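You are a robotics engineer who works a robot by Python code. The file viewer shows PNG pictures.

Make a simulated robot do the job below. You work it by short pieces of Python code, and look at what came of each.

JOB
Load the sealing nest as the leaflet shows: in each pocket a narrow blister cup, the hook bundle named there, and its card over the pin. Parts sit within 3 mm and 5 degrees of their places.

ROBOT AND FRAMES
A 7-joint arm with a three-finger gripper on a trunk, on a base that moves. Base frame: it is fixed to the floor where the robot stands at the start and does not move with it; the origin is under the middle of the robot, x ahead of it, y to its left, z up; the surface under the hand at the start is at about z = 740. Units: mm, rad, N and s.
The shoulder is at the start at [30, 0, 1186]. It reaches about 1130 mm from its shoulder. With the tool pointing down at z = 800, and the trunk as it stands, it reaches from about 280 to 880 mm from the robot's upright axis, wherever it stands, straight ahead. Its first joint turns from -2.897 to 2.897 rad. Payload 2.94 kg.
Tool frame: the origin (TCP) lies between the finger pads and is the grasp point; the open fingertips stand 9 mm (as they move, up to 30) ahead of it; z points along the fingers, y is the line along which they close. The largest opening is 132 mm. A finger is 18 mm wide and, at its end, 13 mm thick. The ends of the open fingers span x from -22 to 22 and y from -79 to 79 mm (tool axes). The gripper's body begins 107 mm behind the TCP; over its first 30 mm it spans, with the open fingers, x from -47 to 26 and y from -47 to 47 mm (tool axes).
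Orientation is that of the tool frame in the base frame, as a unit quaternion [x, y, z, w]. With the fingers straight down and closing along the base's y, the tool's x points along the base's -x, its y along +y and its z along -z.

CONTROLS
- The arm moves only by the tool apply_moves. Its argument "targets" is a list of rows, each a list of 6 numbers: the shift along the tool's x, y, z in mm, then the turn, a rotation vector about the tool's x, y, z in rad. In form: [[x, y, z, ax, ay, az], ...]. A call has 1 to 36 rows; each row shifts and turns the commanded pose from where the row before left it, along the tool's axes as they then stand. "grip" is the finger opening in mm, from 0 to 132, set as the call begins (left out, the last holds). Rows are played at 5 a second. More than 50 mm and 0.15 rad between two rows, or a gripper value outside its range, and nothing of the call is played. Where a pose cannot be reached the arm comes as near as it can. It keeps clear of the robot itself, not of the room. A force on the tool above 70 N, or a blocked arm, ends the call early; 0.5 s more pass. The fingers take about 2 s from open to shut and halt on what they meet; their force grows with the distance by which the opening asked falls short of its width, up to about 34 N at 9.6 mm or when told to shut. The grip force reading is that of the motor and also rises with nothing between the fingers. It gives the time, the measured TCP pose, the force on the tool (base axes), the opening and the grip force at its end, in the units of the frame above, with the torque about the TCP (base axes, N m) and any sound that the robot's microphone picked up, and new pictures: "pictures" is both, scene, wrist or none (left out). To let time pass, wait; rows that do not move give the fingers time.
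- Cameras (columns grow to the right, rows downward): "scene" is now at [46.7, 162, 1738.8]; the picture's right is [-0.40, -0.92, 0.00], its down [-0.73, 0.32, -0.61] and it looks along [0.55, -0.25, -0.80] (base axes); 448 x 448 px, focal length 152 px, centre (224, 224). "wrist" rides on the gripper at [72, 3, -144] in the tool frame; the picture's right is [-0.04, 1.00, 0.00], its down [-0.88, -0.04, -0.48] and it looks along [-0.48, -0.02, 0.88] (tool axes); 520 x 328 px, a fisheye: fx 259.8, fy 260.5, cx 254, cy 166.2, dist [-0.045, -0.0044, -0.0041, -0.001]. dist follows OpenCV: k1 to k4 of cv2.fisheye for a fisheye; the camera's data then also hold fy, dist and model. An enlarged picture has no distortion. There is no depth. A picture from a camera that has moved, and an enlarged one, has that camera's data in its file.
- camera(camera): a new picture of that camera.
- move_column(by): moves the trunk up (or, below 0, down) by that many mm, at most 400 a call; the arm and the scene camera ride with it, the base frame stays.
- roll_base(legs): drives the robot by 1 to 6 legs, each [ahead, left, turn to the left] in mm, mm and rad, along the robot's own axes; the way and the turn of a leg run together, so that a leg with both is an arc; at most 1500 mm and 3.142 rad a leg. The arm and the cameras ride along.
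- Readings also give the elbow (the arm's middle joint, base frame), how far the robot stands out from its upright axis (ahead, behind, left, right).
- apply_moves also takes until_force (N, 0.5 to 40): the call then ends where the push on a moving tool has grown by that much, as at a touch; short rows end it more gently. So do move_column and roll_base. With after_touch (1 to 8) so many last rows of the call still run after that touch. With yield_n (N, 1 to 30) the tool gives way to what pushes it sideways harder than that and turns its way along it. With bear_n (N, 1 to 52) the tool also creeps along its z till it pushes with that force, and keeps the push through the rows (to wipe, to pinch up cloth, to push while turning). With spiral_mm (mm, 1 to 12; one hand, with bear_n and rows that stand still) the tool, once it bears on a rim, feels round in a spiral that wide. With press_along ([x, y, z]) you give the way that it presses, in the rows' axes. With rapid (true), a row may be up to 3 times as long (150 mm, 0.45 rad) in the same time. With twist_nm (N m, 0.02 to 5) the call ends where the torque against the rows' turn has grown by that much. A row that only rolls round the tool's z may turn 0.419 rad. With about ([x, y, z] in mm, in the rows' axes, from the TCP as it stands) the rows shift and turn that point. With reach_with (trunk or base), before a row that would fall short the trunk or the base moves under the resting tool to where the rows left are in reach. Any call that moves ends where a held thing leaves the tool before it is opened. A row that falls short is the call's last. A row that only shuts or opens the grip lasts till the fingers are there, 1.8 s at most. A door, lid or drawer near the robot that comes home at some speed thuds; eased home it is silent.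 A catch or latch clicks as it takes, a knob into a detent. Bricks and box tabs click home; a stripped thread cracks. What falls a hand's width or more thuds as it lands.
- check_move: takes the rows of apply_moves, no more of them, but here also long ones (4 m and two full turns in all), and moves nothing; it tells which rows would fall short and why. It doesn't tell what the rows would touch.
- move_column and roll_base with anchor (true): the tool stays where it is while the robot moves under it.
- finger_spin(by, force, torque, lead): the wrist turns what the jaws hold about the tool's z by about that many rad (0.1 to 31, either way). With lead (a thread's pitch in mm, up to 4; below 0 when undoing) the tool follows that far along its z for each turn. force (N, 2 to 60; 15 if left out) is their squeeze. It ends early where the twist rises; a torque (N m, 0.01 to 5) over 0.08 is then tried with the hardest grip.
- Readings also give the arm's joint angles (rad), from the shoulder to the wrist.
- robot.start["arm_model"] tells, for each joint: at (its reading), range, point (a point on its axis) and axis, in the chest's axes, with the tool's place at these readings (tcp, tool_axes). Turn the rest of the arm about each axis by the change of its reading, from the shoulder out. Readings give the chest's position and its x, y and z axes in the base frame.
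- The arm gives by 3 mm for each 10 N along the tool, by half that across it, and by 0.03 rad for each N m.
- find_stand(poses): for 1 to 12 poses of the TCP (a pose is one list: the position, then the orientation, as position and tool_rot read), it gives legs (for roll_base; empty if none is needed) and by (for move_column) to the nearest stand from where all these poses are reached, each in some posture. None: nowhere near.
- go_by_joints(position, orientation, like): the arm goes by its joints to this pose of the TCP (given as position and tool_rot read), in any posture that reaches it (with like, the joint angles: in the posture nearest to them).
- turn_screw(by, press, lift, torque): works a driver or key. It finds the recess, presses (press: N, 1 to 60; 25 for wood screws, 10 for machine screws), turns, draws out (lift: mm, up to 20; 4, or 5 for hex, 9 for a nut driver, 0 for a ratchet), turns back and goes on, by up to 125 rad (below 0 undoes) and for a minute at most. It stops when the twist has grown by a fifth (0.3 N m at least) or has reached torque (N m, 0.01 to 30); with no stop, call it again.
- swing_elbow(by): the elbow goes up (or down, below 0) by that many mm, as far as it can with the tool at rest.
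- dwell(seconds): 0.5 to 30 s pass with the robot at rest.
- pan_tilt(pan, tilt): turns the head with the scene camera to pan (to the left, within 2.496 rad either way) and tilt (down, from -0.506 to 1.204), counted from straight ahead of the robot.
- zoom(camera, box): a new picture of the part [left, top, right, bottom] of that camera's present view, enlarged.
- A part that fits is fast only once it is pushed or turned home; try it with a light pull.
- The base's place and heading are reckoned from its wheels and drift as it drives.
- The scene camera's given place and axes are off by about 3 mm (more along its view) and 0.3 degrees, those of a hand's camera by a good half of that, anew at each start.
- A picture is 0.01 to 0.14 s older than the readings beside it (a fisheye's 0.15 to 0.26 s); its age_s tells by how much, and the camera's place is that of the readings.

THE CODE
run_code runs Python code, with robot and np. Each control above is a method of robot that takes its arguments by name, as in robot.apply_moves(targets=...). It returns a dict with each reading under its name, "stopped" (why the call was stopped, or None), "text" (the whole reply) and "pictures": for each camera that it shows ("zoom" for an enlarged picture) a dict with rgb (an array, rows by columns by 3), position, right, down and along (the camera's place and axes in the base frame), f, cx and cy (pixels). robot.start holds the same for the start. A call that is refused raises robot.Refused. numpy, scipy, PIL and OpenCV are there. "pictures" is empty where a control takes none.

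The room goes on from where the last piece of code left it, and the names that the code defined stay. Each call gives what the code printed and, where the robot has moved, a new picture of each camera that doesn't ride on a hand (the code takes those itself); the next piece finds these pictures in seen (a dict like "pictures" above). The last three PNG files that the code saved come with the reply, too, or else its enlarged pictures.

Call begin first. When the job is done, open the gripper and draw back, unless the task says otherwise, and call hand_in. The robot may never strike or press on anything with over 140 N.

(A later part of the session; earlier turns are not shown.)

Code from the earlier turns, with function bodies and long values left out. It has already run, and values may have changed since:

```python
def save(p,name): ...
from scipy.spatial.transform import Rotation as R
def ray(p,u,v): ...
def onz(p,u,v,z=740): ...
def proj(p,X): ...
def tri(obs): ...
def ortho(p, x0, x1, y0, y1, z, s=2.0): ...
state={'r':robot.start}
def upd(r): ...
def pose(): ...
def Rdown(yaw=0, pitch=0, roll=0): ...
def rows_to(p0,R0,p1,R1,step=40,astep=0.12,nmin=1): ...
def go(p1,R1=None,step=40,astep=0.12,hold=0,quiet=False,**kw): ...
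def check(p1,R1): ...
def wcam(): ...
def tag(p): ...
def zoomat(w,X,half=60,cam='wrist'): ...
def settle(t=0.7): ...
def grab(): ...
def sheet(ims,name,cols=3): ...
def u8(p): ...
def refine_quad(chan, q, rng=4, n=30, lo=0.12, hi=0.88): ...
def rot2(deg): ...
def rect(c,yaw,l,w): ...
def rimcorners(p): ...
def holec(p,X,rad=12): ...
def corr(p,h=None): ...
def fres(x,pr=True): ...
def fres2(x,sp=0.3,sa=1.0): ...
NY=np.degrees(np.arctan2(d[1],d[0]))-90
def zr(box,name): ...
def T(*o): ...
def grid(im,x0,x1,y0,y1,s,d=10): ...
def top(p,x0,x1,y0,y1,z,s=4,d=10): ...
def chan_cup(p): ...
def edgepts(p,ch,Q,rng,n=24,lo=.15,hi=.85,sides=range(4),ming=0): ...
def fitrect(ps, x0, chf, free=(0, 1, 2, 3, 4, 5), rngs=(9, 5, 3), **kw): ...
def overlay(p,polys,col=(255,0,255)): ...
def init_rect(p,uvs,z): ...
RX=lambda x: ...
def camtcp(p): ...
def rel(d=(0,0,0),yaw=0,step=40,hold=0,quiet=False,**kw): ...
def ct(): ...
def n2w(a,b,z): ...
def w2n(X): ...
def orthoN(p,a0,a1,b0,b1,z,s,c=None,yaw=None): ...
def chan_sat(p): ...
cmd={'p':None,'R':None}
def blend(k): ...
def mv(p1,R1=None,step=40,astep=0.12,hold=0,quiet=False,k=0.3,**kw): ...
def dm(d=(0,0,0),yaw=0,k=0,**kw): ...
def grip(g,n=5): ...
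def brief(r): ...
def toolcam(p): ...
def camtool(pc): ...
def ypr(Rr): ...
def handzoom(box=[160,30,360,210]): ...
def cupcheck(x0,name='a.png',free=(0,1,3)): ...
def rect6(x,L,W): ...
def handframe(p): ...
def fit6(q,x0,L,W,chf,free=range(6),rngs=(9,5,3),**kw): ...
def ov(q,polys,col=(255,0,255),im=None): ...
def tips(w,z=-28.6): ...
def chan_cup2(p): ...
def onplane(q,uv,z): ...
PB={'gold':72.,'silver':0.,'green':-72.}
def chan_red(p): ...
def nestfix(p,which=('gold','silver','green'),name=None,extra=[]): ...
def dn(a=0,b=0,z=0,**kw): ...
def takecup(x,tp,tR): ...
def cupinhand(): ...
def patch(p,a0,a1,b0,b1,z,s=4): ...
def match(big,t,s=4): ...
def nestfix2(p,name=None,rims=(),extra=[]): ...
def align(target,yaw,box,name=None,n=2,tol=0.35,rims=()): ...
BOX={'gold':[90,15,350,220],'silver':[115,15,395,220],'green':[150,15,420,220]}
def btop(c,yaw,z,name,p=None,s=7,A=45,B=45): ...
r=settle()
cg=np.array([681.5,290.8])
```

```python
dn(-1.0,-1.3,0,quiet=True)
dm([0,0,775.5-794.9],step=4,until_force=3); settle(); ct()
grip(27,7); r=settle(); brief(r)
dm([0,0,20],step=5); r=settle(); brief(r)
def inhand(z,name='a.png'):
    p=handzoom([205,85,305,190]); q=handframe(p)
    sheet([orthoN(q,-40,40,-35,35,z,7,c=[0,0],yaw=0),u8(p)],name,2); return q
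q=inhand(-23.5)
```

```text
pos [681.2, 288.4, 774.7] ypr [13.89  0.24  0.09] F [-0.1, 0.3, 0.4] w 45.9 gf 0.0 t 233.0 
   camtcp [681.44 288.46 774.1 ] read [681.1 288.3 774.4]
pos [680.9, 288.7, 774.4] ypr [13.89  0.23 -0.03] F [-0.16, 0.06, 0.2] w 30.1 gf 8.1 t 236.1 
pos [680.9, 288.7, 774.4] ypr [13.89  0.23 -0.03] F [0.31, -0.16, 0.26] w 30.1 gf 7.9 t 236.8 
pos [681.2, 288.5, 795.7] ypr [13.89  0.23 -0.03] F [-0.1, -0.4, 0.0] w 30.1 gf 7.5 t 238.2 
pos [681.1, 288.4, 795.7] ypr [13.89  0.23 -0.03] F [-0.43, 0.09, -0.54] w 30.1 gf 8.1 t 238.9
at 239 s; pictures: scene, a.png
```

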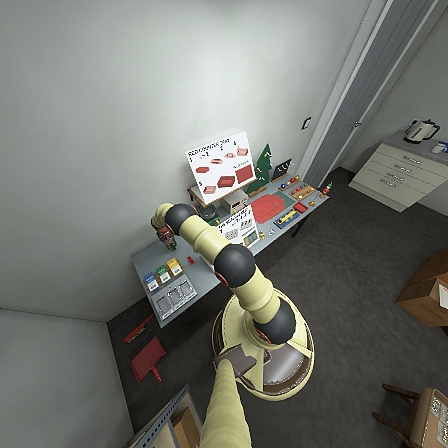

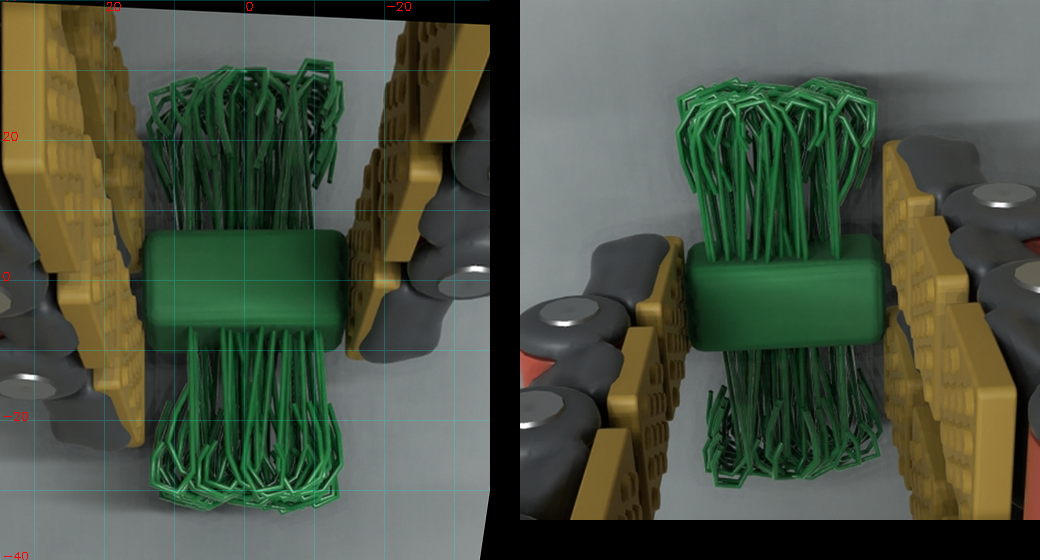

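```python
dm([0,0,60]); mv([560,300,860],Rdown(14))
mv(n2w(0,-72,860),Rdown(NY)); mv(n2w(0,-72,822),Rdown(NY),step=12)
pc,tp,tR=align([0.1,-71.8],0,BOX['green'])
dn(0,0,799-tp[2],step=2.5,until_force=2.5)
pc,tp,tR=align([0.1,-71.8],0,BOX['green'],n=0)
save(handzoom([180,50,340,200]),'b.png')
```

```text
pos [679.6, 288.4, 855.6] ypr [13.89  0.23 -0.03] F [0.1, 0.0, -0.7] w 30.1 gf 8.0 t 239.8 
pos [560.1, 300.9, 858.1] ypr [13.89  0.34 -0.04] F [-0.9, 0.0, -0.8] w 30.1 gf 7.9 t 241.1 
pos [368.8, 276.7, 860.8] ypr [13.89  0.23 -0.03] F [0.4, -0.1, -0.7] w 30.1 gf 8.1 t 242.6 
pos [365.4, 278.1, 822.9] ypr [13.78 -0.01 -0.11] F [-0.5, 1.0, 0.0] w 30.1 gf 8.5 t 243.9 
fix labels 5 edges 0 med 0.07 dh [ 0.27  1.09 -0.3  -0.22  0.82 -2.4 ] tool in nest [ -2.28 -71.3  822.61] ypr [ 0.05  0.02 -0.03]
fix labels 5 edges 0 med 0.07 dh [-0.06 -0.24  0.07  0.08  0.18 -1.61] tool in nest [  0.81 -71.23 822.88] ypr [0.07 0.04 0.05]
fix labels 5 edges 0 med 0.07 dh [ 0.59 -0.15  0.95 -0.07  0.34 -1.06] tool in nest [ -0.12 -71.5  822.32] ypr [ 0.07  0.1  -0.01]
pos [368.5, 279.6, 799.4] ypr [13.78 -0.01 -0.11] F [0.0, -0.5, 0.0] w 30.1 gf 7.8 t 249.3 
fix labels 4 edges 0 med 0.11 dh [ 0.52 -0.47  2.01  0.01  0.25 -0.89] tool in nest [ -0.02 -72.   799.34] ypr [0.06 0.03 0.04]
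at 250 s; pictures: scene, b.png
```

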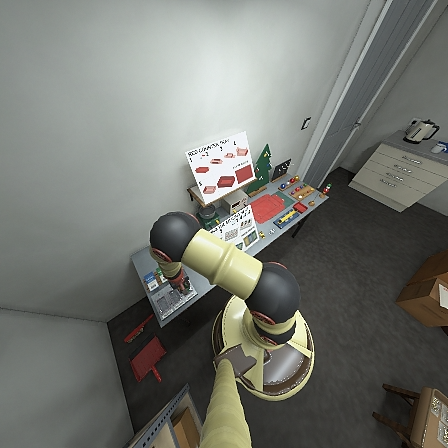

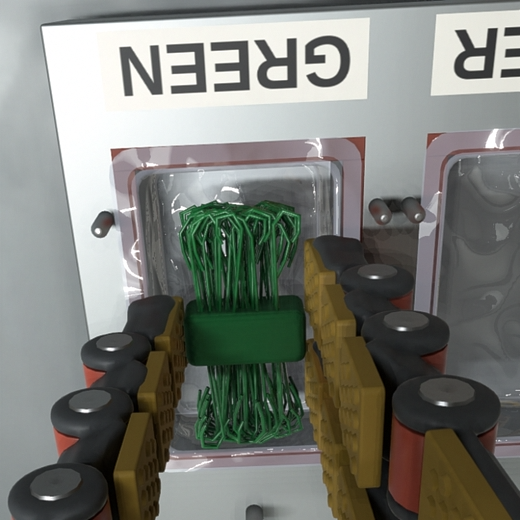

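```python
dn(0,0,-1.0,step=1,until_force=2.5); settle()
grip(36,6); dn(0,0,30,step=8); grip(90,4); settle()
def look(k,z=760,name='a.png'):
    p=handzoom(BOX[k]); pc,tp,tR=nestfix2(p)
    h=tag(robot.zoom(camera='wrist',box=[195,45,325,185])['pictures']['zoom']); q=dict(h)
    for kk in('position','right','down','along'): q[kk]=pc[kk]
    b=PB[k]; sheet([orthoN(q,-50,50,b-35,b+35,z,7),u8(h)],name,2); return q
q=look('green')
```

```text
pos [368.4, 280.0, 799.5] ypr [13.78 -0.01 -0.11] F [-0.7, -0.1, 0.0] w 30.1 gf 8.4 t 251.0 STOP stopped in row 1: the force on the tool changed by as much as was asked; the commanded pose now lies on the row's line, as far along as the tool got
pos [368.9, 279.9, 799.7] ypr [13.55 -0.    0.  ] F [-0.15, -0.11, 0.15] w 35.4 gf 0.0 t 253.6 
pos [366.3, 280.3, 831.0] ypr [13.55 -0.    0.  ] F [-0.3, 0.0, 0.0] w 35.4 gf 0.0 t 254.8 
pos [367.7, 279.9, 829.1] ypr [13.55 -0.37 -0.19] F [-0.07, 0.15, 0.04] w 90.3 gf 0.1 t 257.0 
fix labels 5 edges 0 med 0.02 dh [-0.38 -0.36  0.97  0.01 -0.2  -0.28] tool in nest [  0.04 -71.79 829.91] ypr [-0.15 -0.3  -0.27]
at 258 s; pictures: scene, a.png
```

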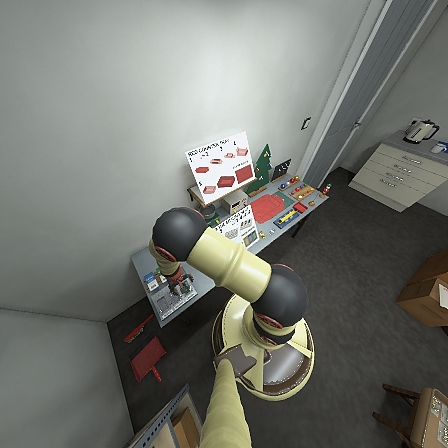

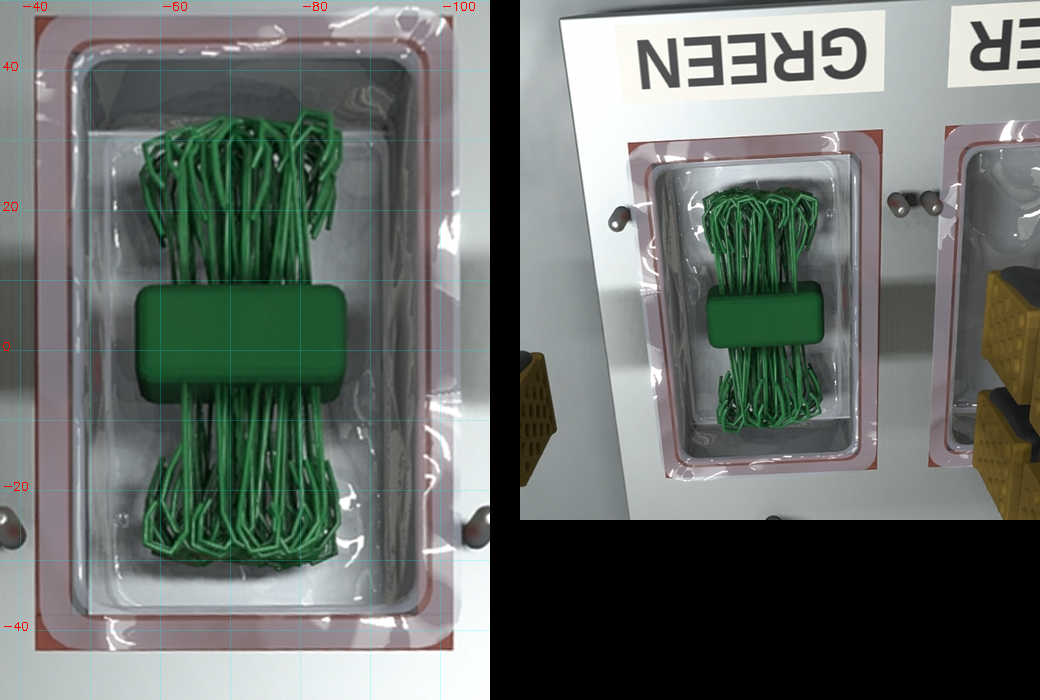

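```python
def look2(k,z=760,name='b.png',zt=835):
    b=PB[k]; mv(n2w(45,b*.85,zt+10),Rdown(NY,-15),quiet=True); settle()
    w=tag(wcam()); p=zoomat(w,n2w(-25,0,766),95); pc,tp,tR=nestfix2(p)
    h=zoomat(w,n2w(0,b,762),48); q=dict(h)
    for kk in('position','right','down','along'): q[kk]=pc[kk]
    print('camera in nest',w2n(pc['position']))
    sheet([orthoN(q,-50,50,b-35,b+35,z,7),u8(h)],name,2); return q
q2=look2('green')
```

```text
fix labels 6 edges 0 med 0.07 dh [ 0.53 -1.78 -0.14  0.43  0.37 -1.09] tool in nest [ 44.29 -61.41 844.8 ] ypr [  0.   -15.34   0.36]
camera in nest [  11.16  -60.74 1002.51]
at 259 s; pictures: scene, b.png
```

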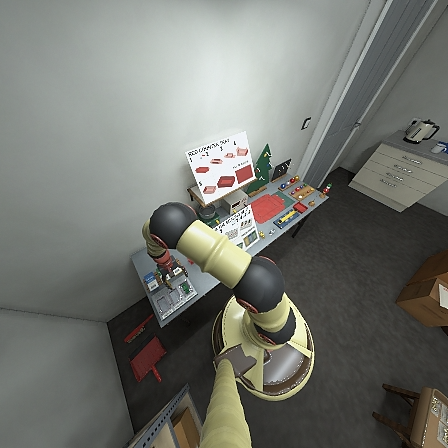

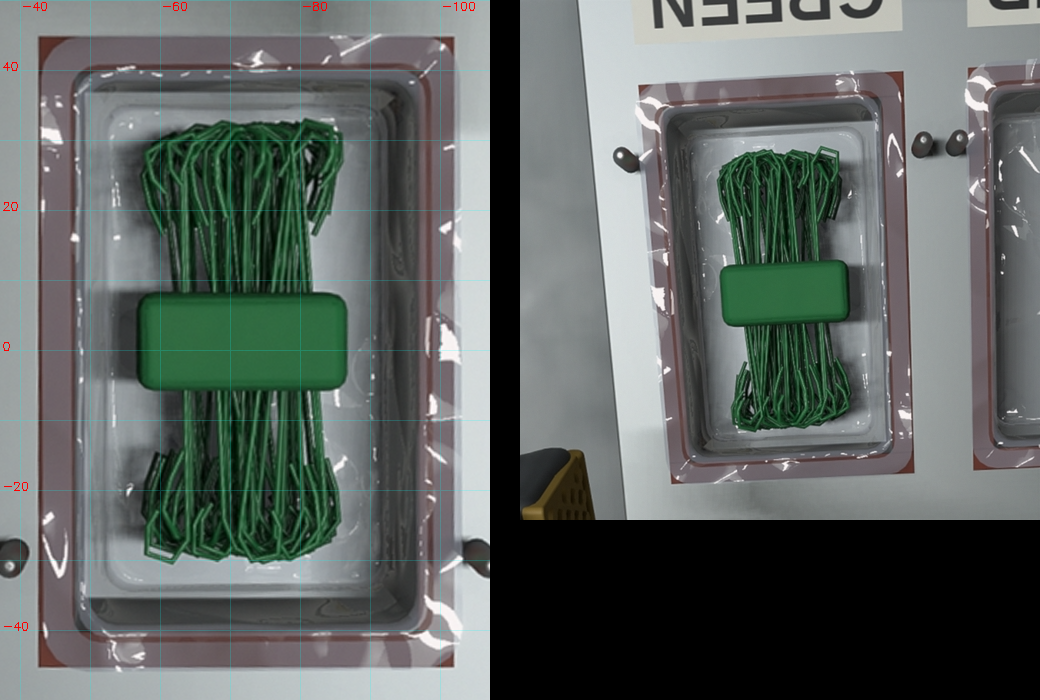

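```python
mv([420,320,900],Rdown(14),grip=46,quiet=True); mv([430,320,1130],Rdown(14))
mv([470,-450,1130],Rdown(-30))
cs=np.array([511.5,-452.2]); ys=-67
check([cs[0],cs[1],800],Rdown(ys))
mv([cs[0],cs[1],880],Rdown(ys)); mv([cs[0],cs[1],797],Rdown(ys),step=12,until_force=4); settle()
Gp,tp,tR=btop(cs,ys,752,'a.png'); save(wcam(),'b.png')
```

```text
pos [432.2, 320.7, 1130.9] ypr [13.78  0.11 -0.01] F [0.4, 1.0, -0.1] w 45.9 gf 0.1 t 262.4 
pos [467.9, -451.4, 1129.5] ypr [-29.91   0.03  -0.11] F [-0.3, 0.4, 0.1] w 45.9 gf 0.1 t 267.5 
every row is in reach
pos [508.6, -452.0, 879.7] ypr [-67.32  -0.32   0.06] F [-0.6, -0.1, 0.0] w 45.9 gf 0.2 t 269.6 
pos [510.9, -452.9, 797.1] ypr [-67.32  -0.32   0.06] F [-0.5, -0.6, -0.1] w 45.9 gf 0.0 t 273.9 
tool [ 509.45 -454.23  796.62] [-67.13  -0.38   0.01] cmd [ 511.32 -452.41  797.03]
at 275 s; pictures: scene, a.png, b.png
```

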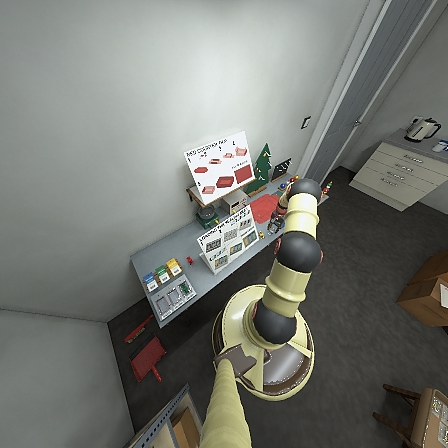

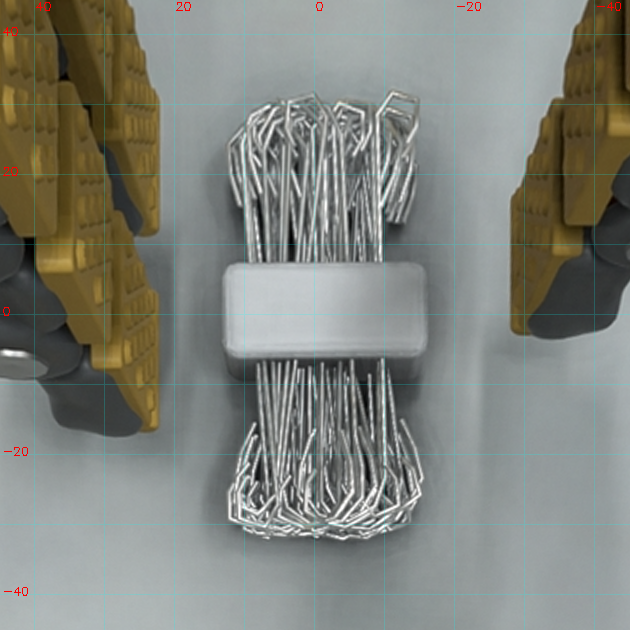

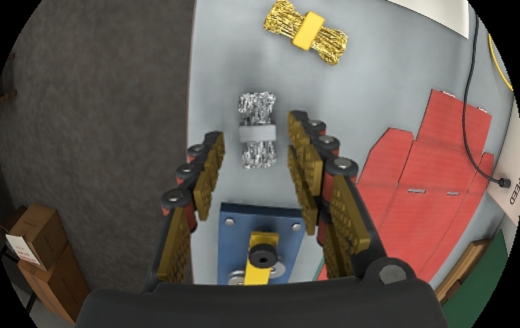

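```python
dm(rot2(ys)@[-0.3,1.2,0],yaw=0.3,quiet=True)
dm([0,0,775.3-796.9],step=4,until_force=3); settle(); ct()
grip(27,7); r=settle(); brief(r)
dm([0,0,20],step=5); r=settle(); brief(r)
q=inhand(-23.5)
```

```text
pos [511.9, -452.2, 775.4] ypr [-66.74  -0.13   0.19] F [-0.1, -0.5, 0.6] w 45.9 gf 0.0 t 277.0 
   camtcp [ 511.8  -453.51  775.75] read [ 511.8 -452.7  775.1]
pos [512.3, -452.4, 775.2] ypr [-66.74  -0.     0.  ] F [-0.1, -0.06, 0.33] w 29.9 gf 9.0 t 279.8 
pos [512.3, -452.4, 775.2] ypr [-66.74  -0.     0.  ] F [0.0, -0.07, 0.23] w 29.9 gf 9.1 t 280.5 
pos [510.8, -452.5, 794.7] ypr [-66.74  -0.     0.  ] F [0.2, 0.0, 0.3] w 29.9 gf 8.8 t 281.8 
pos [511.0, -452.6, 794.7] ypr [-66.74  -0.     0.  ] F [-0.11, 0.1, -0.17] w 29.9 gf 8.8 t 282.5
at 282 s; pictures: scene, a.png
```

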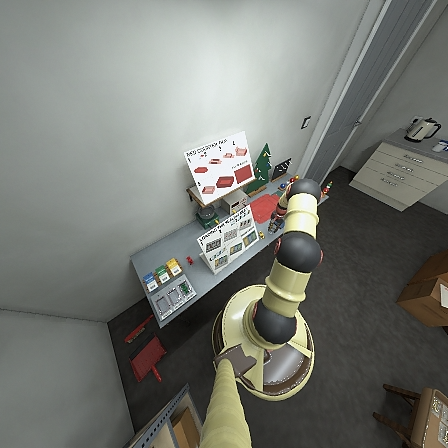

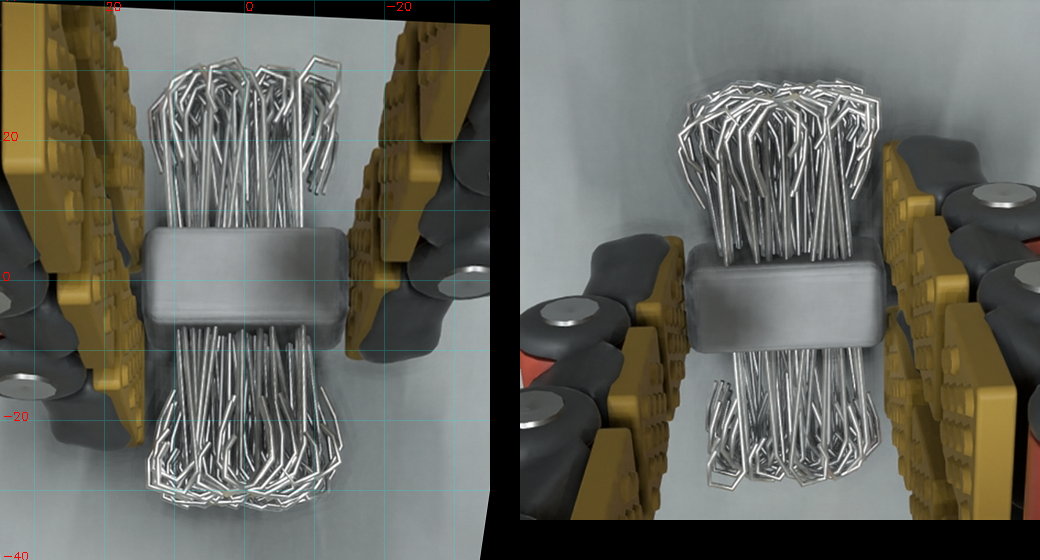

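```python
mv([490,-455,900],k=0,step=25,quiet=True); mv([470,-450,1130],Rdown(-30),step=30)
mv([430,320,1130],Rdown(14),step=35)
mv(n2w(-1.4,0,880),Rdown(NY),step=30); mv(n2w(-1.4,0,822),Rdown(NY),step=12)
pc,tp,tR=align([-1.4,-0.4],0,BOX['silver'])
dn(0,0,799-tp[2],step=2.5,until_force=2.5)
pc,tp,tR=align([-1.4,-0.4],0,BOX['silver'],n=0)
save(handzoom([180,50,340,200]),'b.png'); brief(state['r'])
```

```text
pos [469.6, -451.1, 1128.1] ypr [-30.02   0.14  -0.08] F [-0.4, -0.1, 0.5] w 29.9 gf 8.5 t 285.9 
pos [429.4, 321.3, 1128.1] ypr [14.01 -0.13 -0.1 ] F [0.3, -0.7, -0.5] w 29.9 gf 8.6 t 291.7 
pos [348.3, 348.7, 878.2] ypr [14.01 -0.14 -0.21] F [0.8, 0.1, -0.1] w 29.9 gf 8.6 t 294.1 
pos [349.5, 348.8, 820.4] ypr [13.89 -0.14 -0.21] F [0.6, 0.2, -0.8] w 29.9 gf 8.9 t 295.7 
fix labels 6 edges 0 med 0.05 dh [-0.06 -0.21 -0.79  0.19 -0.15  0.12] tool in nest [ -1.92   0.26 819.48] ypr [ 0.14 -0.1  -0.26]
fix labels 6 edges 0 med 0.05 dh [-0.15 -0.91 -0.08  0.27  0.05 -0.8 ] tool in nest [ -1.46  -0.85 819.97] ypr [-0.37 -0.22 -0.31]
fix labels 6 edges 0 med 0.03 dh [-0.46  0.78 -0.11 -0.22 -0.18 -0.05] tool in nest [ -1.86  -0.37 820.2 ] ypr [0.16 0.11 0.  ]
pos [350.5, 347.4, 799.5] ypr [13.89  0.11 -0.01] F [-0.3, 0.9, -0.1] w 29.9 gf 9.5 t 302.1 STOP stopped in row 9: the force on the tool changed by as much as was asked; the commanded pose now lies on the row's line, as far along as the tool got
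fix labels 6 edges 0 med 0.02 dh [-0.72 -0.06 -0.21  0.05 -0.27 -0.01] tool in nest [ -2.21  -1.06 799.62] ypr [0.14 0.13 0.03]
pos [348.4, 346.4, 800.1] ypr [13.89  0.11 -0.01] F [-0.03, 0.01, 0.25] w 29.9 gf 8.0 t 302.8
at 303 s; pictures: scene, b.png
```

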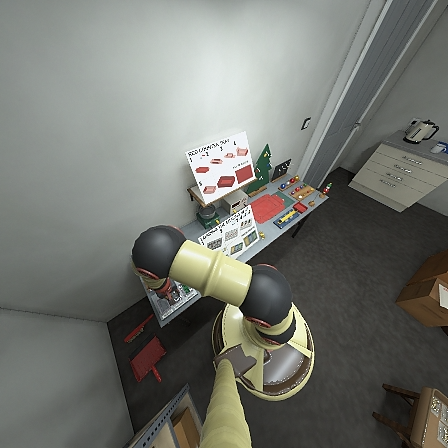

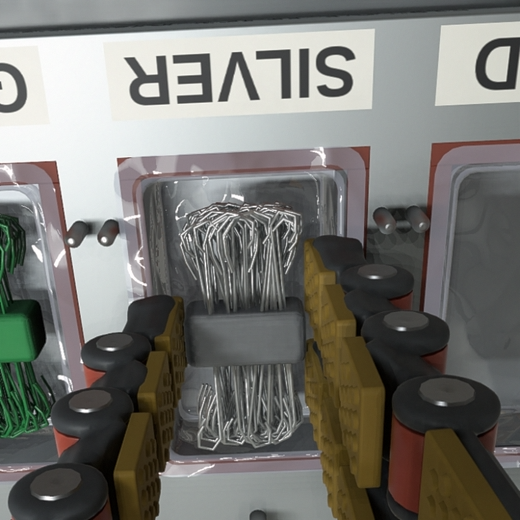

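```python
dn(0.7,0.6,0.8); pc,tp,tR=align([-1.4,-0.4],0,BOX['silver'],n=0)
grip(36,6); dn(0,0,30,step=8); grip(78,4)
q2=look2('silver')
```

```text
pos [350.8, 348.9, 800.4] ypr [13.89  0.11 -0.01] F [0.5, 0.0, 0.8] w 29.9 gf 8.6 t 303.1 
fix labels 6 edges 0 med 0.08 dh [ 0.26  0.37 -0.23 -0.1   0.2  -1.53] tool in nest [ -1.24  -0.5  799.71] ypr [0.14 0.03 0.07]
pos [350.3, 349.3, 800.7] ypr [13.89 -0.    0.  ] F [-0.01, 0.06, -0.14] w 35.4 gf 0.1 t 305.8 
pos [349.4, 348.3, 829.5] ypr [13.89 -0.    0.  ] F [0.0, 0.3, -0.8] w 35.4 gf 0.1 t 307.0 
pos [349.5, 349.7, 830.1] ypr [13.89 -0.24 -0.09] F [-0.06, 0.04, -0.07] w 77.5 gf 0.0 t 309.0 
fix labels 6 edges 0 med 0.05 dh [ 0.23  0.06  0.14 -0.07  0.15 -0.32] tool in nest [ 42.95   1.78 844.85] ypr [  0.17 -15.     0.06]
camera in nest [   8.87    3.11 1002.36]
at 311 s; pictures: scene, b.png
```

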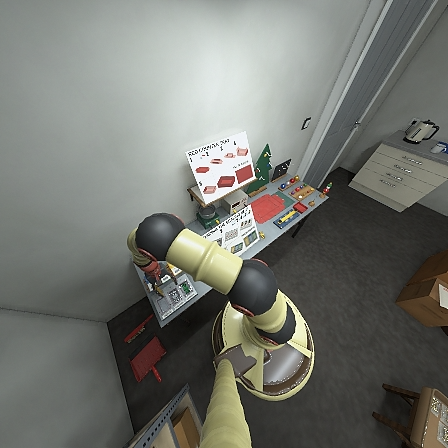

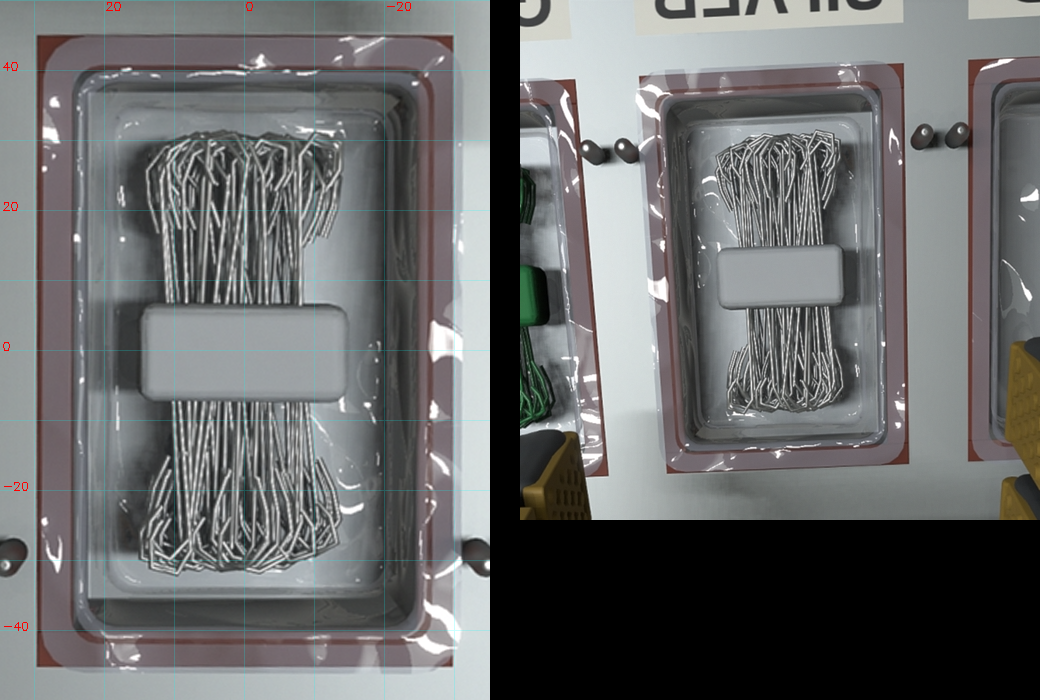

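```python
mv([420,320,900],Rdown(14),quiet=True); mv([430,320,1130],Rdown(14),quiet=True)
mv([470,-450,1130],Rdown(40))
RG=Rdown(86,10); cgd=np.array([517.6,-362.3])
check([500,-450,850],RG)
mv([500,-450,850],RG,step=30); mv([512,-400,805],RG,step=12,until_force=4); settle()
Gp,tp,tR=btop(cgd,86,750,'a.png'); save(wcam(),'b.png'); print(state['r']['text'])
```

```text
pos [469.6, -449.1, 1130.9] ypr [40.13 -0.12 -0.32] F [-0.6, 0.5, 0.6] w 77.5 gf 0.0 t 318.5 
every row is in reach
pos [499.4, -450.2, 851.4] ypr [85.82 10.3   0.3 ] F [-0.4, 0.0, -0.4] w 77.5 gf 0.0 t 321.1 
pos [511.6, -398.6, 805.0] ypr [85.74 10.14  0.3 ] F [0.2, 0.3, -0.1] w 77.5 gf 0.1 t 324.8 
tool [ 510.34 -400.01  804.9 ] [85.73 10.21  0.32] cmd [ 511.88 -399.58  805.  ]
clock: 325.5
position: [511.6, -398.6, 805.0]
tool_rot: [-0.678, 0.73, 0.062, 0.063]
contact_force: [0.4, 0.0, 0.2]
mean force: [0.0, -0.17, -0.25]
moment: [-0.03, -0.01, -0.03]
width: 77.5
grip_force: 0.1
joint angles: [0.752, 0.71, 0.576, 1.22, 0.201, 0.756, -2.403]
elbow: [301.5, -255.0, 1380.0]
trunk travel left (down, up): [-253.0, 287.0]
robot x, y, heading: [1.0, 2.5, 0.004]
stands out: [574.0, 299.0, 270.0, 523.0]
chest position: [4.9, -3.3, 1187.9]
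chest axes: [[1.0, 0.0, -0.0046], [0.0, 1.0, 0.0028], [0.0046, -0.0028, 1.0]]
head pan, tilt: [-0.415, 0.915]
at 326 s; pictures: scene, a.png, b.png
```

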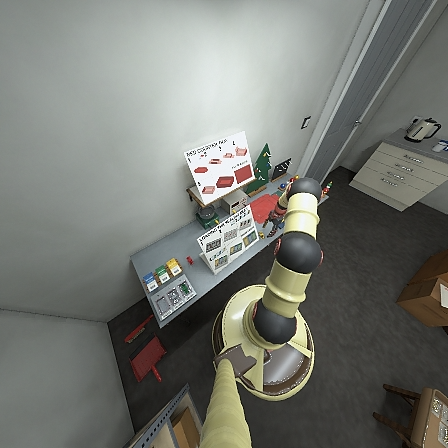

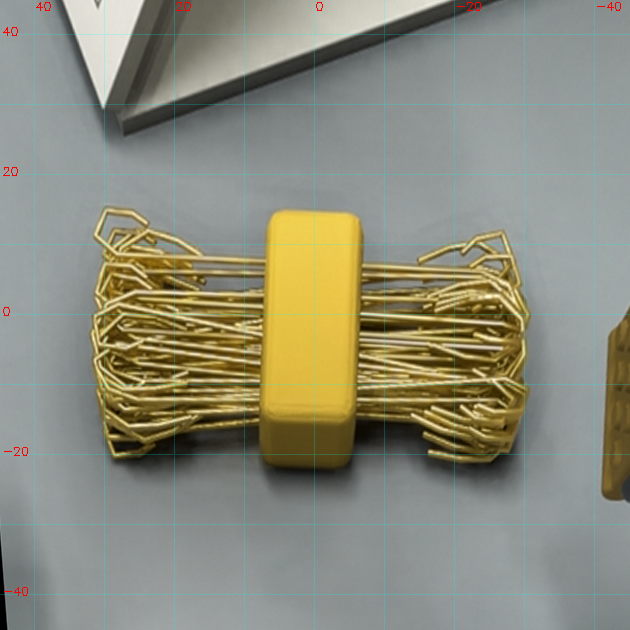

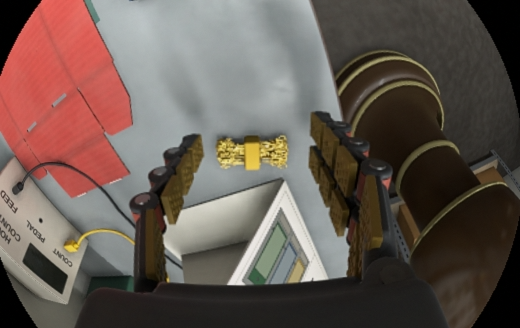

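```python
RG=R.from_euler('z',-1.3,degrees=True)*cmd['R']
mv([518.3,-369.5,797],RG,k=0,step=6,until_force=2.5); settle(); save(wcam(),'b.png')
mv([518.3,-368.4,774.3],RG,k=0,step=3,until_force=2.5); settle(); save(handzoom([140,60,380,280]),'a.png')
```

```text
pos [516.9, -370.0, 797.6] ypr [84.8  10.07 -0.03] F [0.4, -0.5, 0.1] w 77.5 gf 0.0 t 327.2 
pos [518.0, -369.0, 775.0] ypr [84.7  10.15  0.06] F [0.1, -0.7, -0.5] w 77.5 gf 0.1 t 330.0
at 331 s; pictures: scene, b.png, a.png
```

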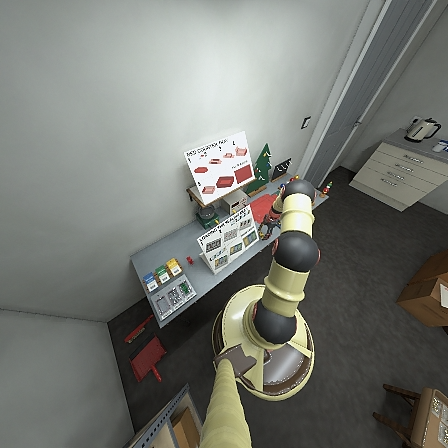

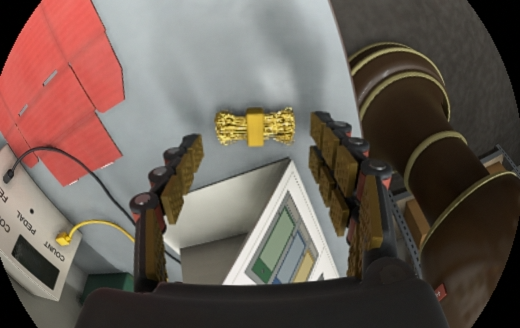

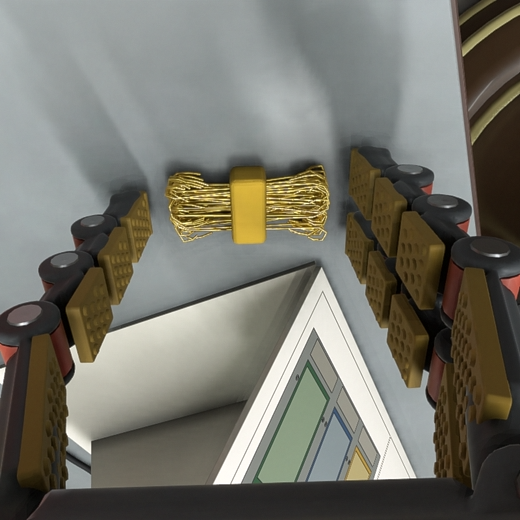

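```python
grip(59,7); r=settle(); brief(r)
dm([0,-6,12],step=4,until_force=4); settle(); save(handzoom(),'a.png')
mv([515,-448,787],k=0,step=15)
mv([515,-448,770],k=0,step=2,until_force=2.5); r=settle(); brief(r); save(handzoom(),'b.png')
```

```text
pos [517.1, -368.8, 774.7] ypr [84.7  10.15  0.06] F [0.03, 0.06, 0.2] w 63.1 gf 13.2 t 333.0 
pos [517.1, -368.8, 774.7] ypr [84.7  10.15  0.06] F [-0.03, -0.25, 0.23] w 63.1 gf 13.2 t 333.7 
pos [517.9, -374.4, 788.0] ypr [84.7  10.15  0.06] F [-0.7, -1.0, -0.7] w 63.1 gf 13.0 t 334.9 
pos [514.2, -448.0, 787.9] ypr [84.77  9.89  0.29] F [-0.1, -0.1, -0.9] w 63.1 gf 13.0 t 337.0 
pos [514.5, -447.9, 775.2] ypr [84.78  9.9   0.13] F [-0.3, 0.6, 0.2] w 63.1 gf 13.3 t 339.2 STOP stopped in row 9: the force on the tool changed by as much as was asked; the commanded pose now lies on the row's line, as far along as the tool got
pos [514.5, -447.9, 775.2] ypr [84.78  9.81  0.2 ] F [-0.06, 0.08, 0.46] w 63.1 gf 13.0 t 339.9
at 340 s; pictures: scene, a.png, b.png
```

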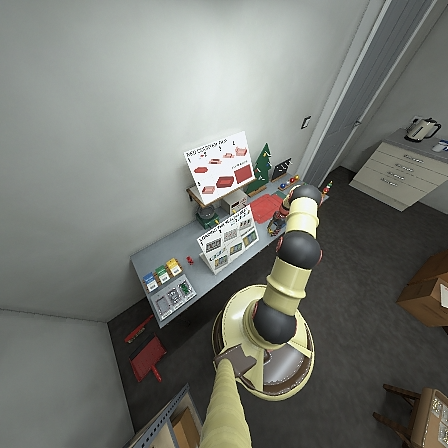

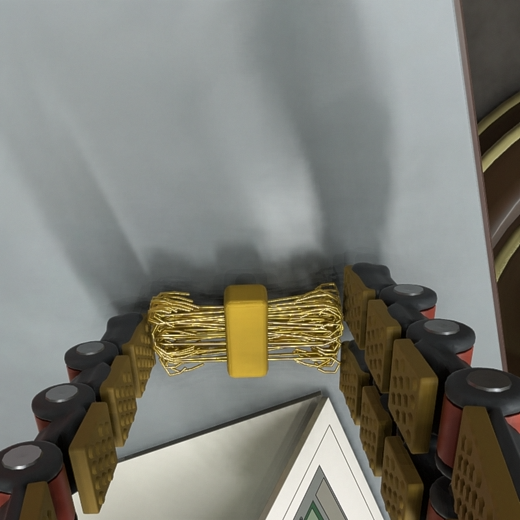

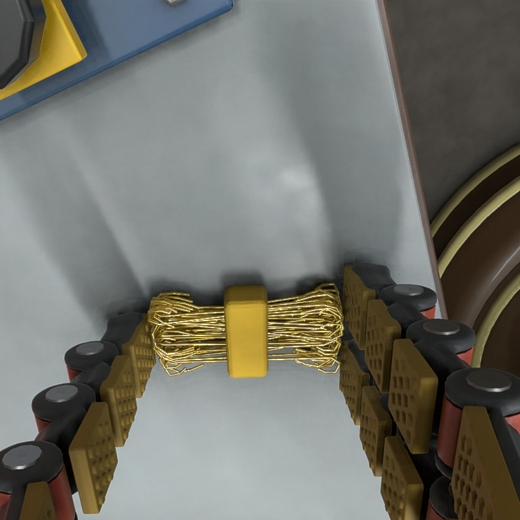

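```python
grip(76,6); dm([0,0,38],step=10)
cgd=np.array([515,-443.5]); yg=-5.3
mv([cgd[0],cgd[1],815],Rdown(yg),grip=46); mv([cgd[0],cgd[1],795],Rdown(yg),step=10); settle()
Gp,tp,tR=btop(cgd,yg,750.5,'a.png'); print('tool a,b',(rot2(yg).T@(tp-np.r_[cgd,0]))[:2])
```

```text
pos [514.9, -447.5, 775.2] ypr [84.77  9.89  0.29] F [0.28, -0.09, 0.05] w 76.4 gf 0.1 t 342.1 
pos [514.7, -448.5, 815.1] ypr [84.77  9.89  0.29] F [0.7, -0.6, 0.3] w 76.4 gf 0.0 t 343.4 
pos [513.2, -443.3, 814.2] ypr [-5.39  0.11  0.01] F [-0.6, -0.1, -0.3] w 45.2 gf 0.0 t 346.7 
pos [515.1, -442.9, 795.0] ypr [-5.39 -0.    0.  ] F [0.3, 0.2, -0.5] w 45.2 gf 0.1 t 347.6 
tool [ 516.24 -443.72  795.23] [-5.35 -0.05  0.15] cmd [ 515.03 -443.32  795.  ]
tool a,b [ 1.26 -0.1 ]
at 348 s; pictures: scene, a.png
```

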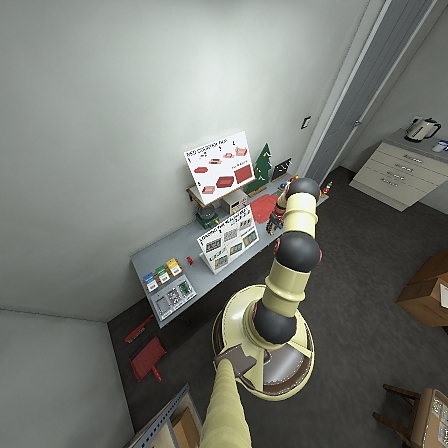

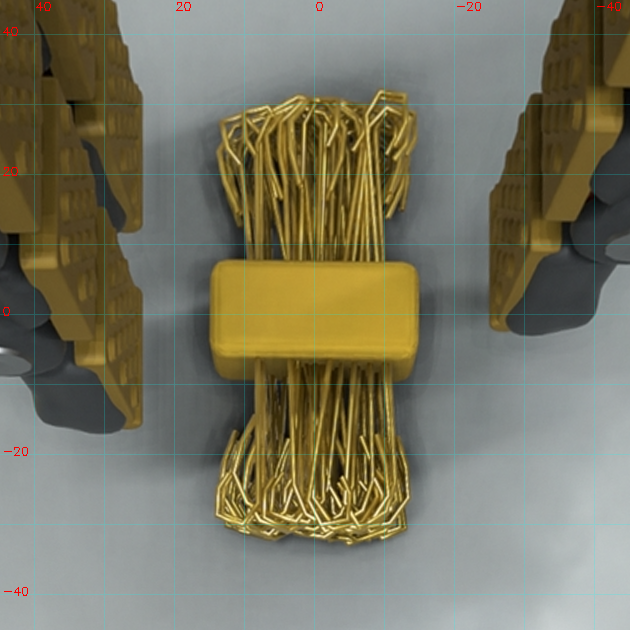

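```python
dm(rot2(yg)@[-0.6,0.1,0],quiet=True)
dm([0,0,775.3-795],step=4,until_force=3); settle(); ct()
grip(27,7); r=settle(); brief(r)
dm([0,0,20],step=5); r=settle(); brief(r)
q=inhand(-23.5)
```

```text
pos [514.3, -444.0, 774.9] ypr [-5.39 -0.    0.  ] F [-0.1, 0.1, -0.1] w 45.2 gf 0.0 t 350.1 
   camtcp [ 514.82 -443.64  775.2 ] read [ 514.1 -443.8  775. ]
pos [514.1, -444.2, 775.0] ypr [-5.39 -0.01  0.11] F [0.14, -0.09, 0.02] w 30.2 gf 7.3 t 353.0 
pos [514.1, -444.2, 775.0] ypr [-5.39 -0.01  0.11] F [0.16, -0.12, 0.09] w 30.2 gf 7.3 t 353.7 
pos [514.8, -443.5, 796.2] ypr [-5.39 -0.01  0.11] F [-0.1, 0.0, -0.5] w 30.2 gf 8.1 t 354.9 
pos [514.7, -443.4, 796.0] ypr [-5.39 -0.01  0.11] F [0.03, -0.22, -0.13] w 30.2 gf 7.8 t 355.6
at 356 s; pictures: scene, a.png
```

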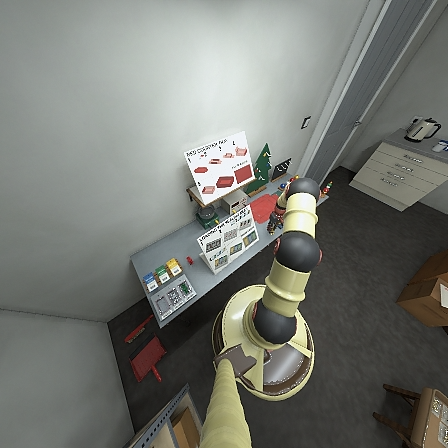

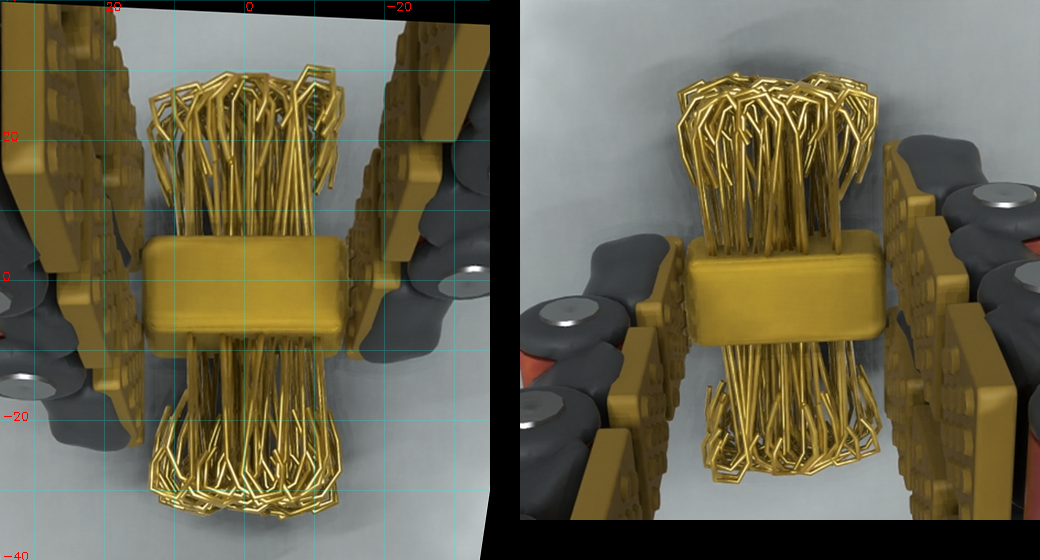

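```python
mv([490,-460,900],k=0,step=25,quiet=True); mv([470,-450,1130],Rdown(0),step=30,quiet=True)
mv([420,350,1130],Rdown(14),step=35)
mv(n2w(0.6,72,880),Rdown(NY),step=30); mv(n2w(0.6,72,820),Rdown(NY),step=12)
pc,tp,tR=align([0.6,71.9],0,BOX['gold'],n=1)
dn(0,0,800.3-tp[2],step=2.5,until_force=3)
pc,tp,tR=align([0.6,71.9],0,BOX['gold'],n=1,tol=.5)
save(handzoom([180,50,340,200]),'b.png'); brief(state['r'])
```

```text
pos [421.7, 349.8, 1129.3] ypr [13.89 -0.24 -0.09] F [-0.2, 0.6, -0.5] w 30.2 gf 8.0 t 365.0 
pos [334.9, 418.8, 878.6] ypr [13.89 -0.24 -0.09] F [-0.2, 0.5, 0.2] w 30.2 gf 7.7 t 367.6 
pos [333.4, 420.3, 820.6] ypr [13.9   0.33 -0.16] F [-0.6, -0.6, -0.2] w 30.2 gf 7.6 t 369.1 
fix labels 5 edges 0 med 0.08 dh [ 0.97 -0.75  1.32  0.09  0.53 -0.26] tool in nest [  0.78  72.29 820.11] ypr [ 0.15  0.18 -0.  ]
fix labels 5 edges 0 med 0.09 dh [ 0.25 -0.32  0.62  0.02  0.63 -2.31] tool in nest [  1.18  72.11 819.28] ypr [-0.38  0.13 -0.08]
pos [334.3, 419.5, 799.3] ypr [13.44  0.21 -0.14] F [0.6, -0.3, 0.3] w 30.2 gf 8.2 t 372.9 
fix labels 4 edges 0 med 0.1 dh [ 0.66 -0.49  0.17  0.12  0.55 -1.01] tool in nest [  0.99  72.25 800.49] ypr [-0.37  0.21 -0.12]
fix labels 4 edges 0 med 0.07 dh [ 0.6  -0.29  0.37  0.04  0.24  0.1 ] tool in nest [  0.88  71.38 800.69] ypr [ 0.17  0.12 -0.12]
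pos [334.1, 419.1, 800.6] ypr [13.78  0.21 -0.14] F [0.2, -0.17, -0.16] w 30.2 gf 7.9 t 374.7
at 375 s; pictures: scene, b.png
```

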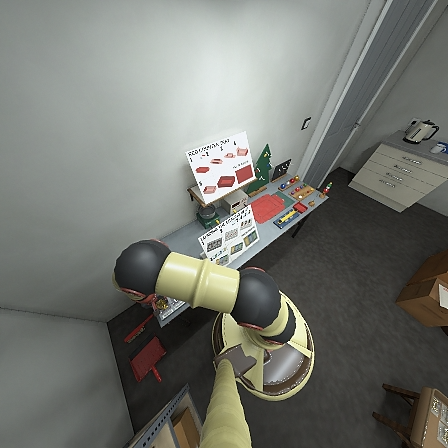

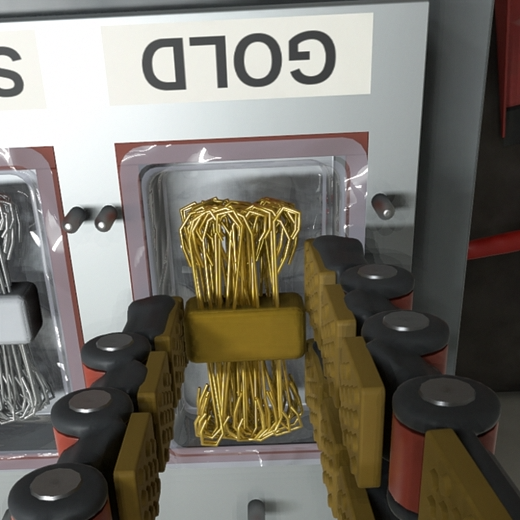

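```python
grip(36,6); dn(0,0,30,step=8); grip(66,4)
q2=look2('gold')
```

```text
pos [333.6, 419.5, 800.8] ypr [13.78  0.1  -0.13] F [0.01, -0.15, 0.11] w 35.4 gf 0.1 t 376.7 
pos [333.6, 418.9, 831.1] ypr [13.78  0.1  -0.13] F [0.1, -0.5, 0.7] w 35.4 gf 0.0 t 378.6 
pos [333.6, 419.0, 831.4] ypr [13.89 -0.03 -0.23] F [0.05, -0.1, 0.03] w 65.8 gf 0.0 t 381.1 
fix labels 6 edges 0 med 0.06 dh [ 0.15  1.5   1.27 -0.62  0.3  -1.01] tool in nest [ 45.67  60.42 844.9 ] ypr [  0.03 -14.96   0.19]
camera in nest [  11.49   61.51 1002.38]
at 383 s; pictures: scene, b.png
```

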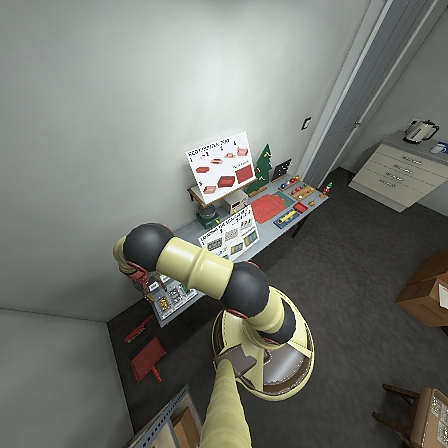

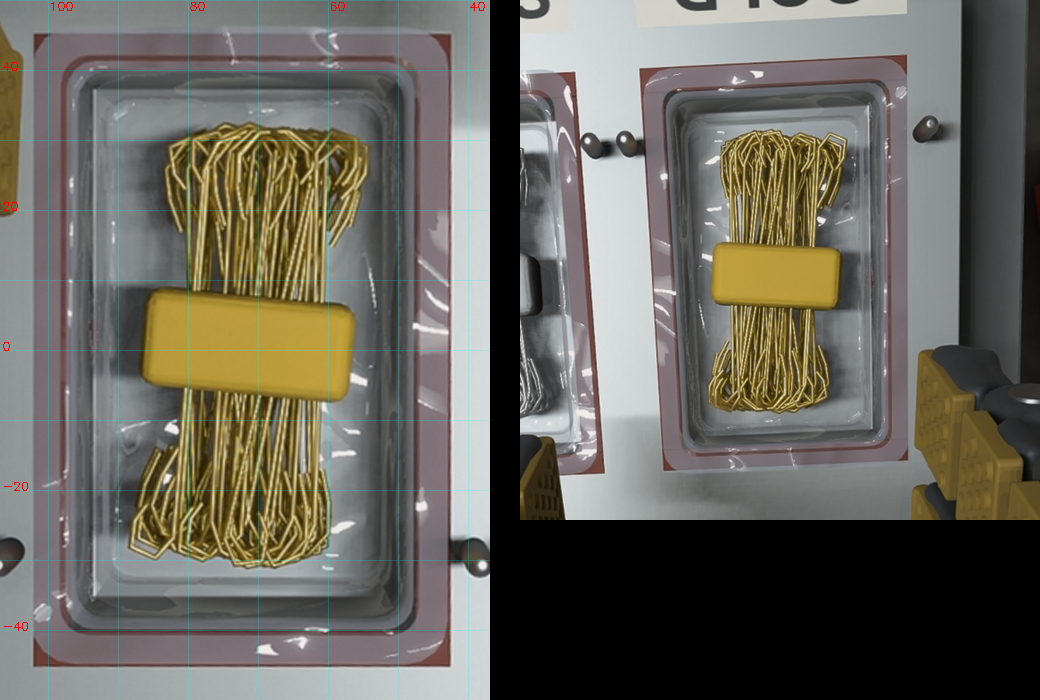

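```python
mv(n2w(0.7,71.4,830),Rdown(NY-4.5),grip=8,hold=4); mv(n2w(0.7,71.4,808),Rdown(NY-4.5),step=8)
pc,tp,tR=align([0.7,71.5],-4.5,BOX['gold'],n=1,tol=.5)
dn(0,0,790.5-tp[2],step=1.2,until_force=2.5); r=settle(); brief(r)
pc,tp,tR=align([0.7,71.5],-4.5,BOX['gold'],n=0)
save(handzoom([180,50,340,200]),'b.png'); brief(state['r'])
```

```text
pos [334.7, 418.3, 829.2] ypr [ 9.29 -0.01 -0.11] F [0.23, 0.09, 0.02] w 7.7 gf 0.0 t 384.3 
pos [334.4, 420.0, 806.0] ypr [ 9.29 -0.12 -0.1 ] F [-0.2, -1.1, 0.1] w 7.7 gf 0.0 t 385.4 
fix labels 5 edges 0 med 0.06 dh [ 0.74 -0.8   0.17  0.19  0.51 -0.75] tool in nest [  0.33  71.58 806.85] ypr [-4.52 -0.02 -0.1 ]
pos [334.8, 418.9, 794.9] ypr [ 9.29 -0.12 -0.1 ] F [0.1, -0.6, -0.3] w 7.7 gf 0.1 t 389.4 STOP stopped in row 14: the force on the tool changed by as much as was asked; the commanded pose now lies on the row's line, as far along as the tool got
pos [334.6, 418.6, 793.3] ypr [ 9.29 -0.01 -0.11] F [0.35, -0.04, 0.12] w 7.7 gf 0.1 t 390.1 
fix labels 4 edges 0 med 0.11 dh [-0.01 -0.9   0.71  0.14  0.13 -0.13] tool in nest [  0.35  71.58 794.12] ypr [-4.5  -0.1  -0.04]
pos [334.6, 418.6, 793.3] ypr [ 9.29 -0.01 -0.11] F [-0.15, 0.09, -0.06] w 7.7 gf 0.1 t 390.8
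at 391 s; pictures: scene, b.png
```

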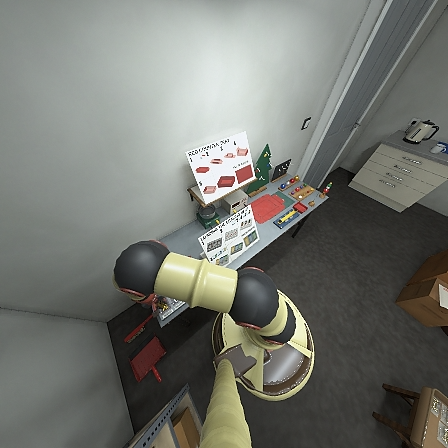

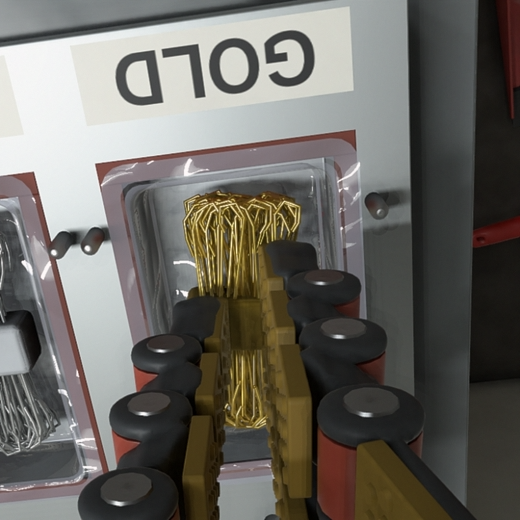

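```python
r=upd(robot.apply_moves(targets=[[0]*6]*4+[[0,0,0,0,0,-np.radians(1.0)]]*5+[[0]*6]*2,bear_n=3)); brief(r)
cmd['R']=R.from_euler('z',5,degrees=True)*cmd['R']; cmd['p']=np.array([cmd['p'][0],cmd['p'][1],r['position'][2]])
save(handzoom([180,50,340,200]),'a.png')
dn(0,0,6,step=2); dn(0,0,30,step=10); grip(66,6)
q2=look2('gold')
```

```text
pos [335.0, 418.8, 793.0] ypr [13.89 -0.11  0.01] F [-0.2, -0.39, 3.08] w 7.7 gf 0.0 t 393.1 
pos [333.0, 418.5, 798.5] ypr [13.89 -0.11  0.01] F [0.7, 0.6, 0.6] w 7.7 gf 0.0 t 394.0 
pos [333.8, 418.7, 828.2] ypr [13.89 -0.11  0.01] F [0.7, -1.3, 0.7] w 7.7 gf 0.1 t 395.0 
pos [333.6, 418.9, 828.4] ypr [13.89 -0.1   0.13] F [-0.09, -0.03, 0.04] w 66.5 gf 0.1 t 397.6 
fix labels 6 edges 0 med 0.07 dh [ 0.04  1.22 -0.81 -0.19 -0.39 -0.36] tool in nest [ 44.45  61.1  844.91] ypr [ -0.12 -14.87   0.46]
camera in nest [  10.05   61.6  1002.35]
at 399 s; pictures: scene, a.png, b.png
```

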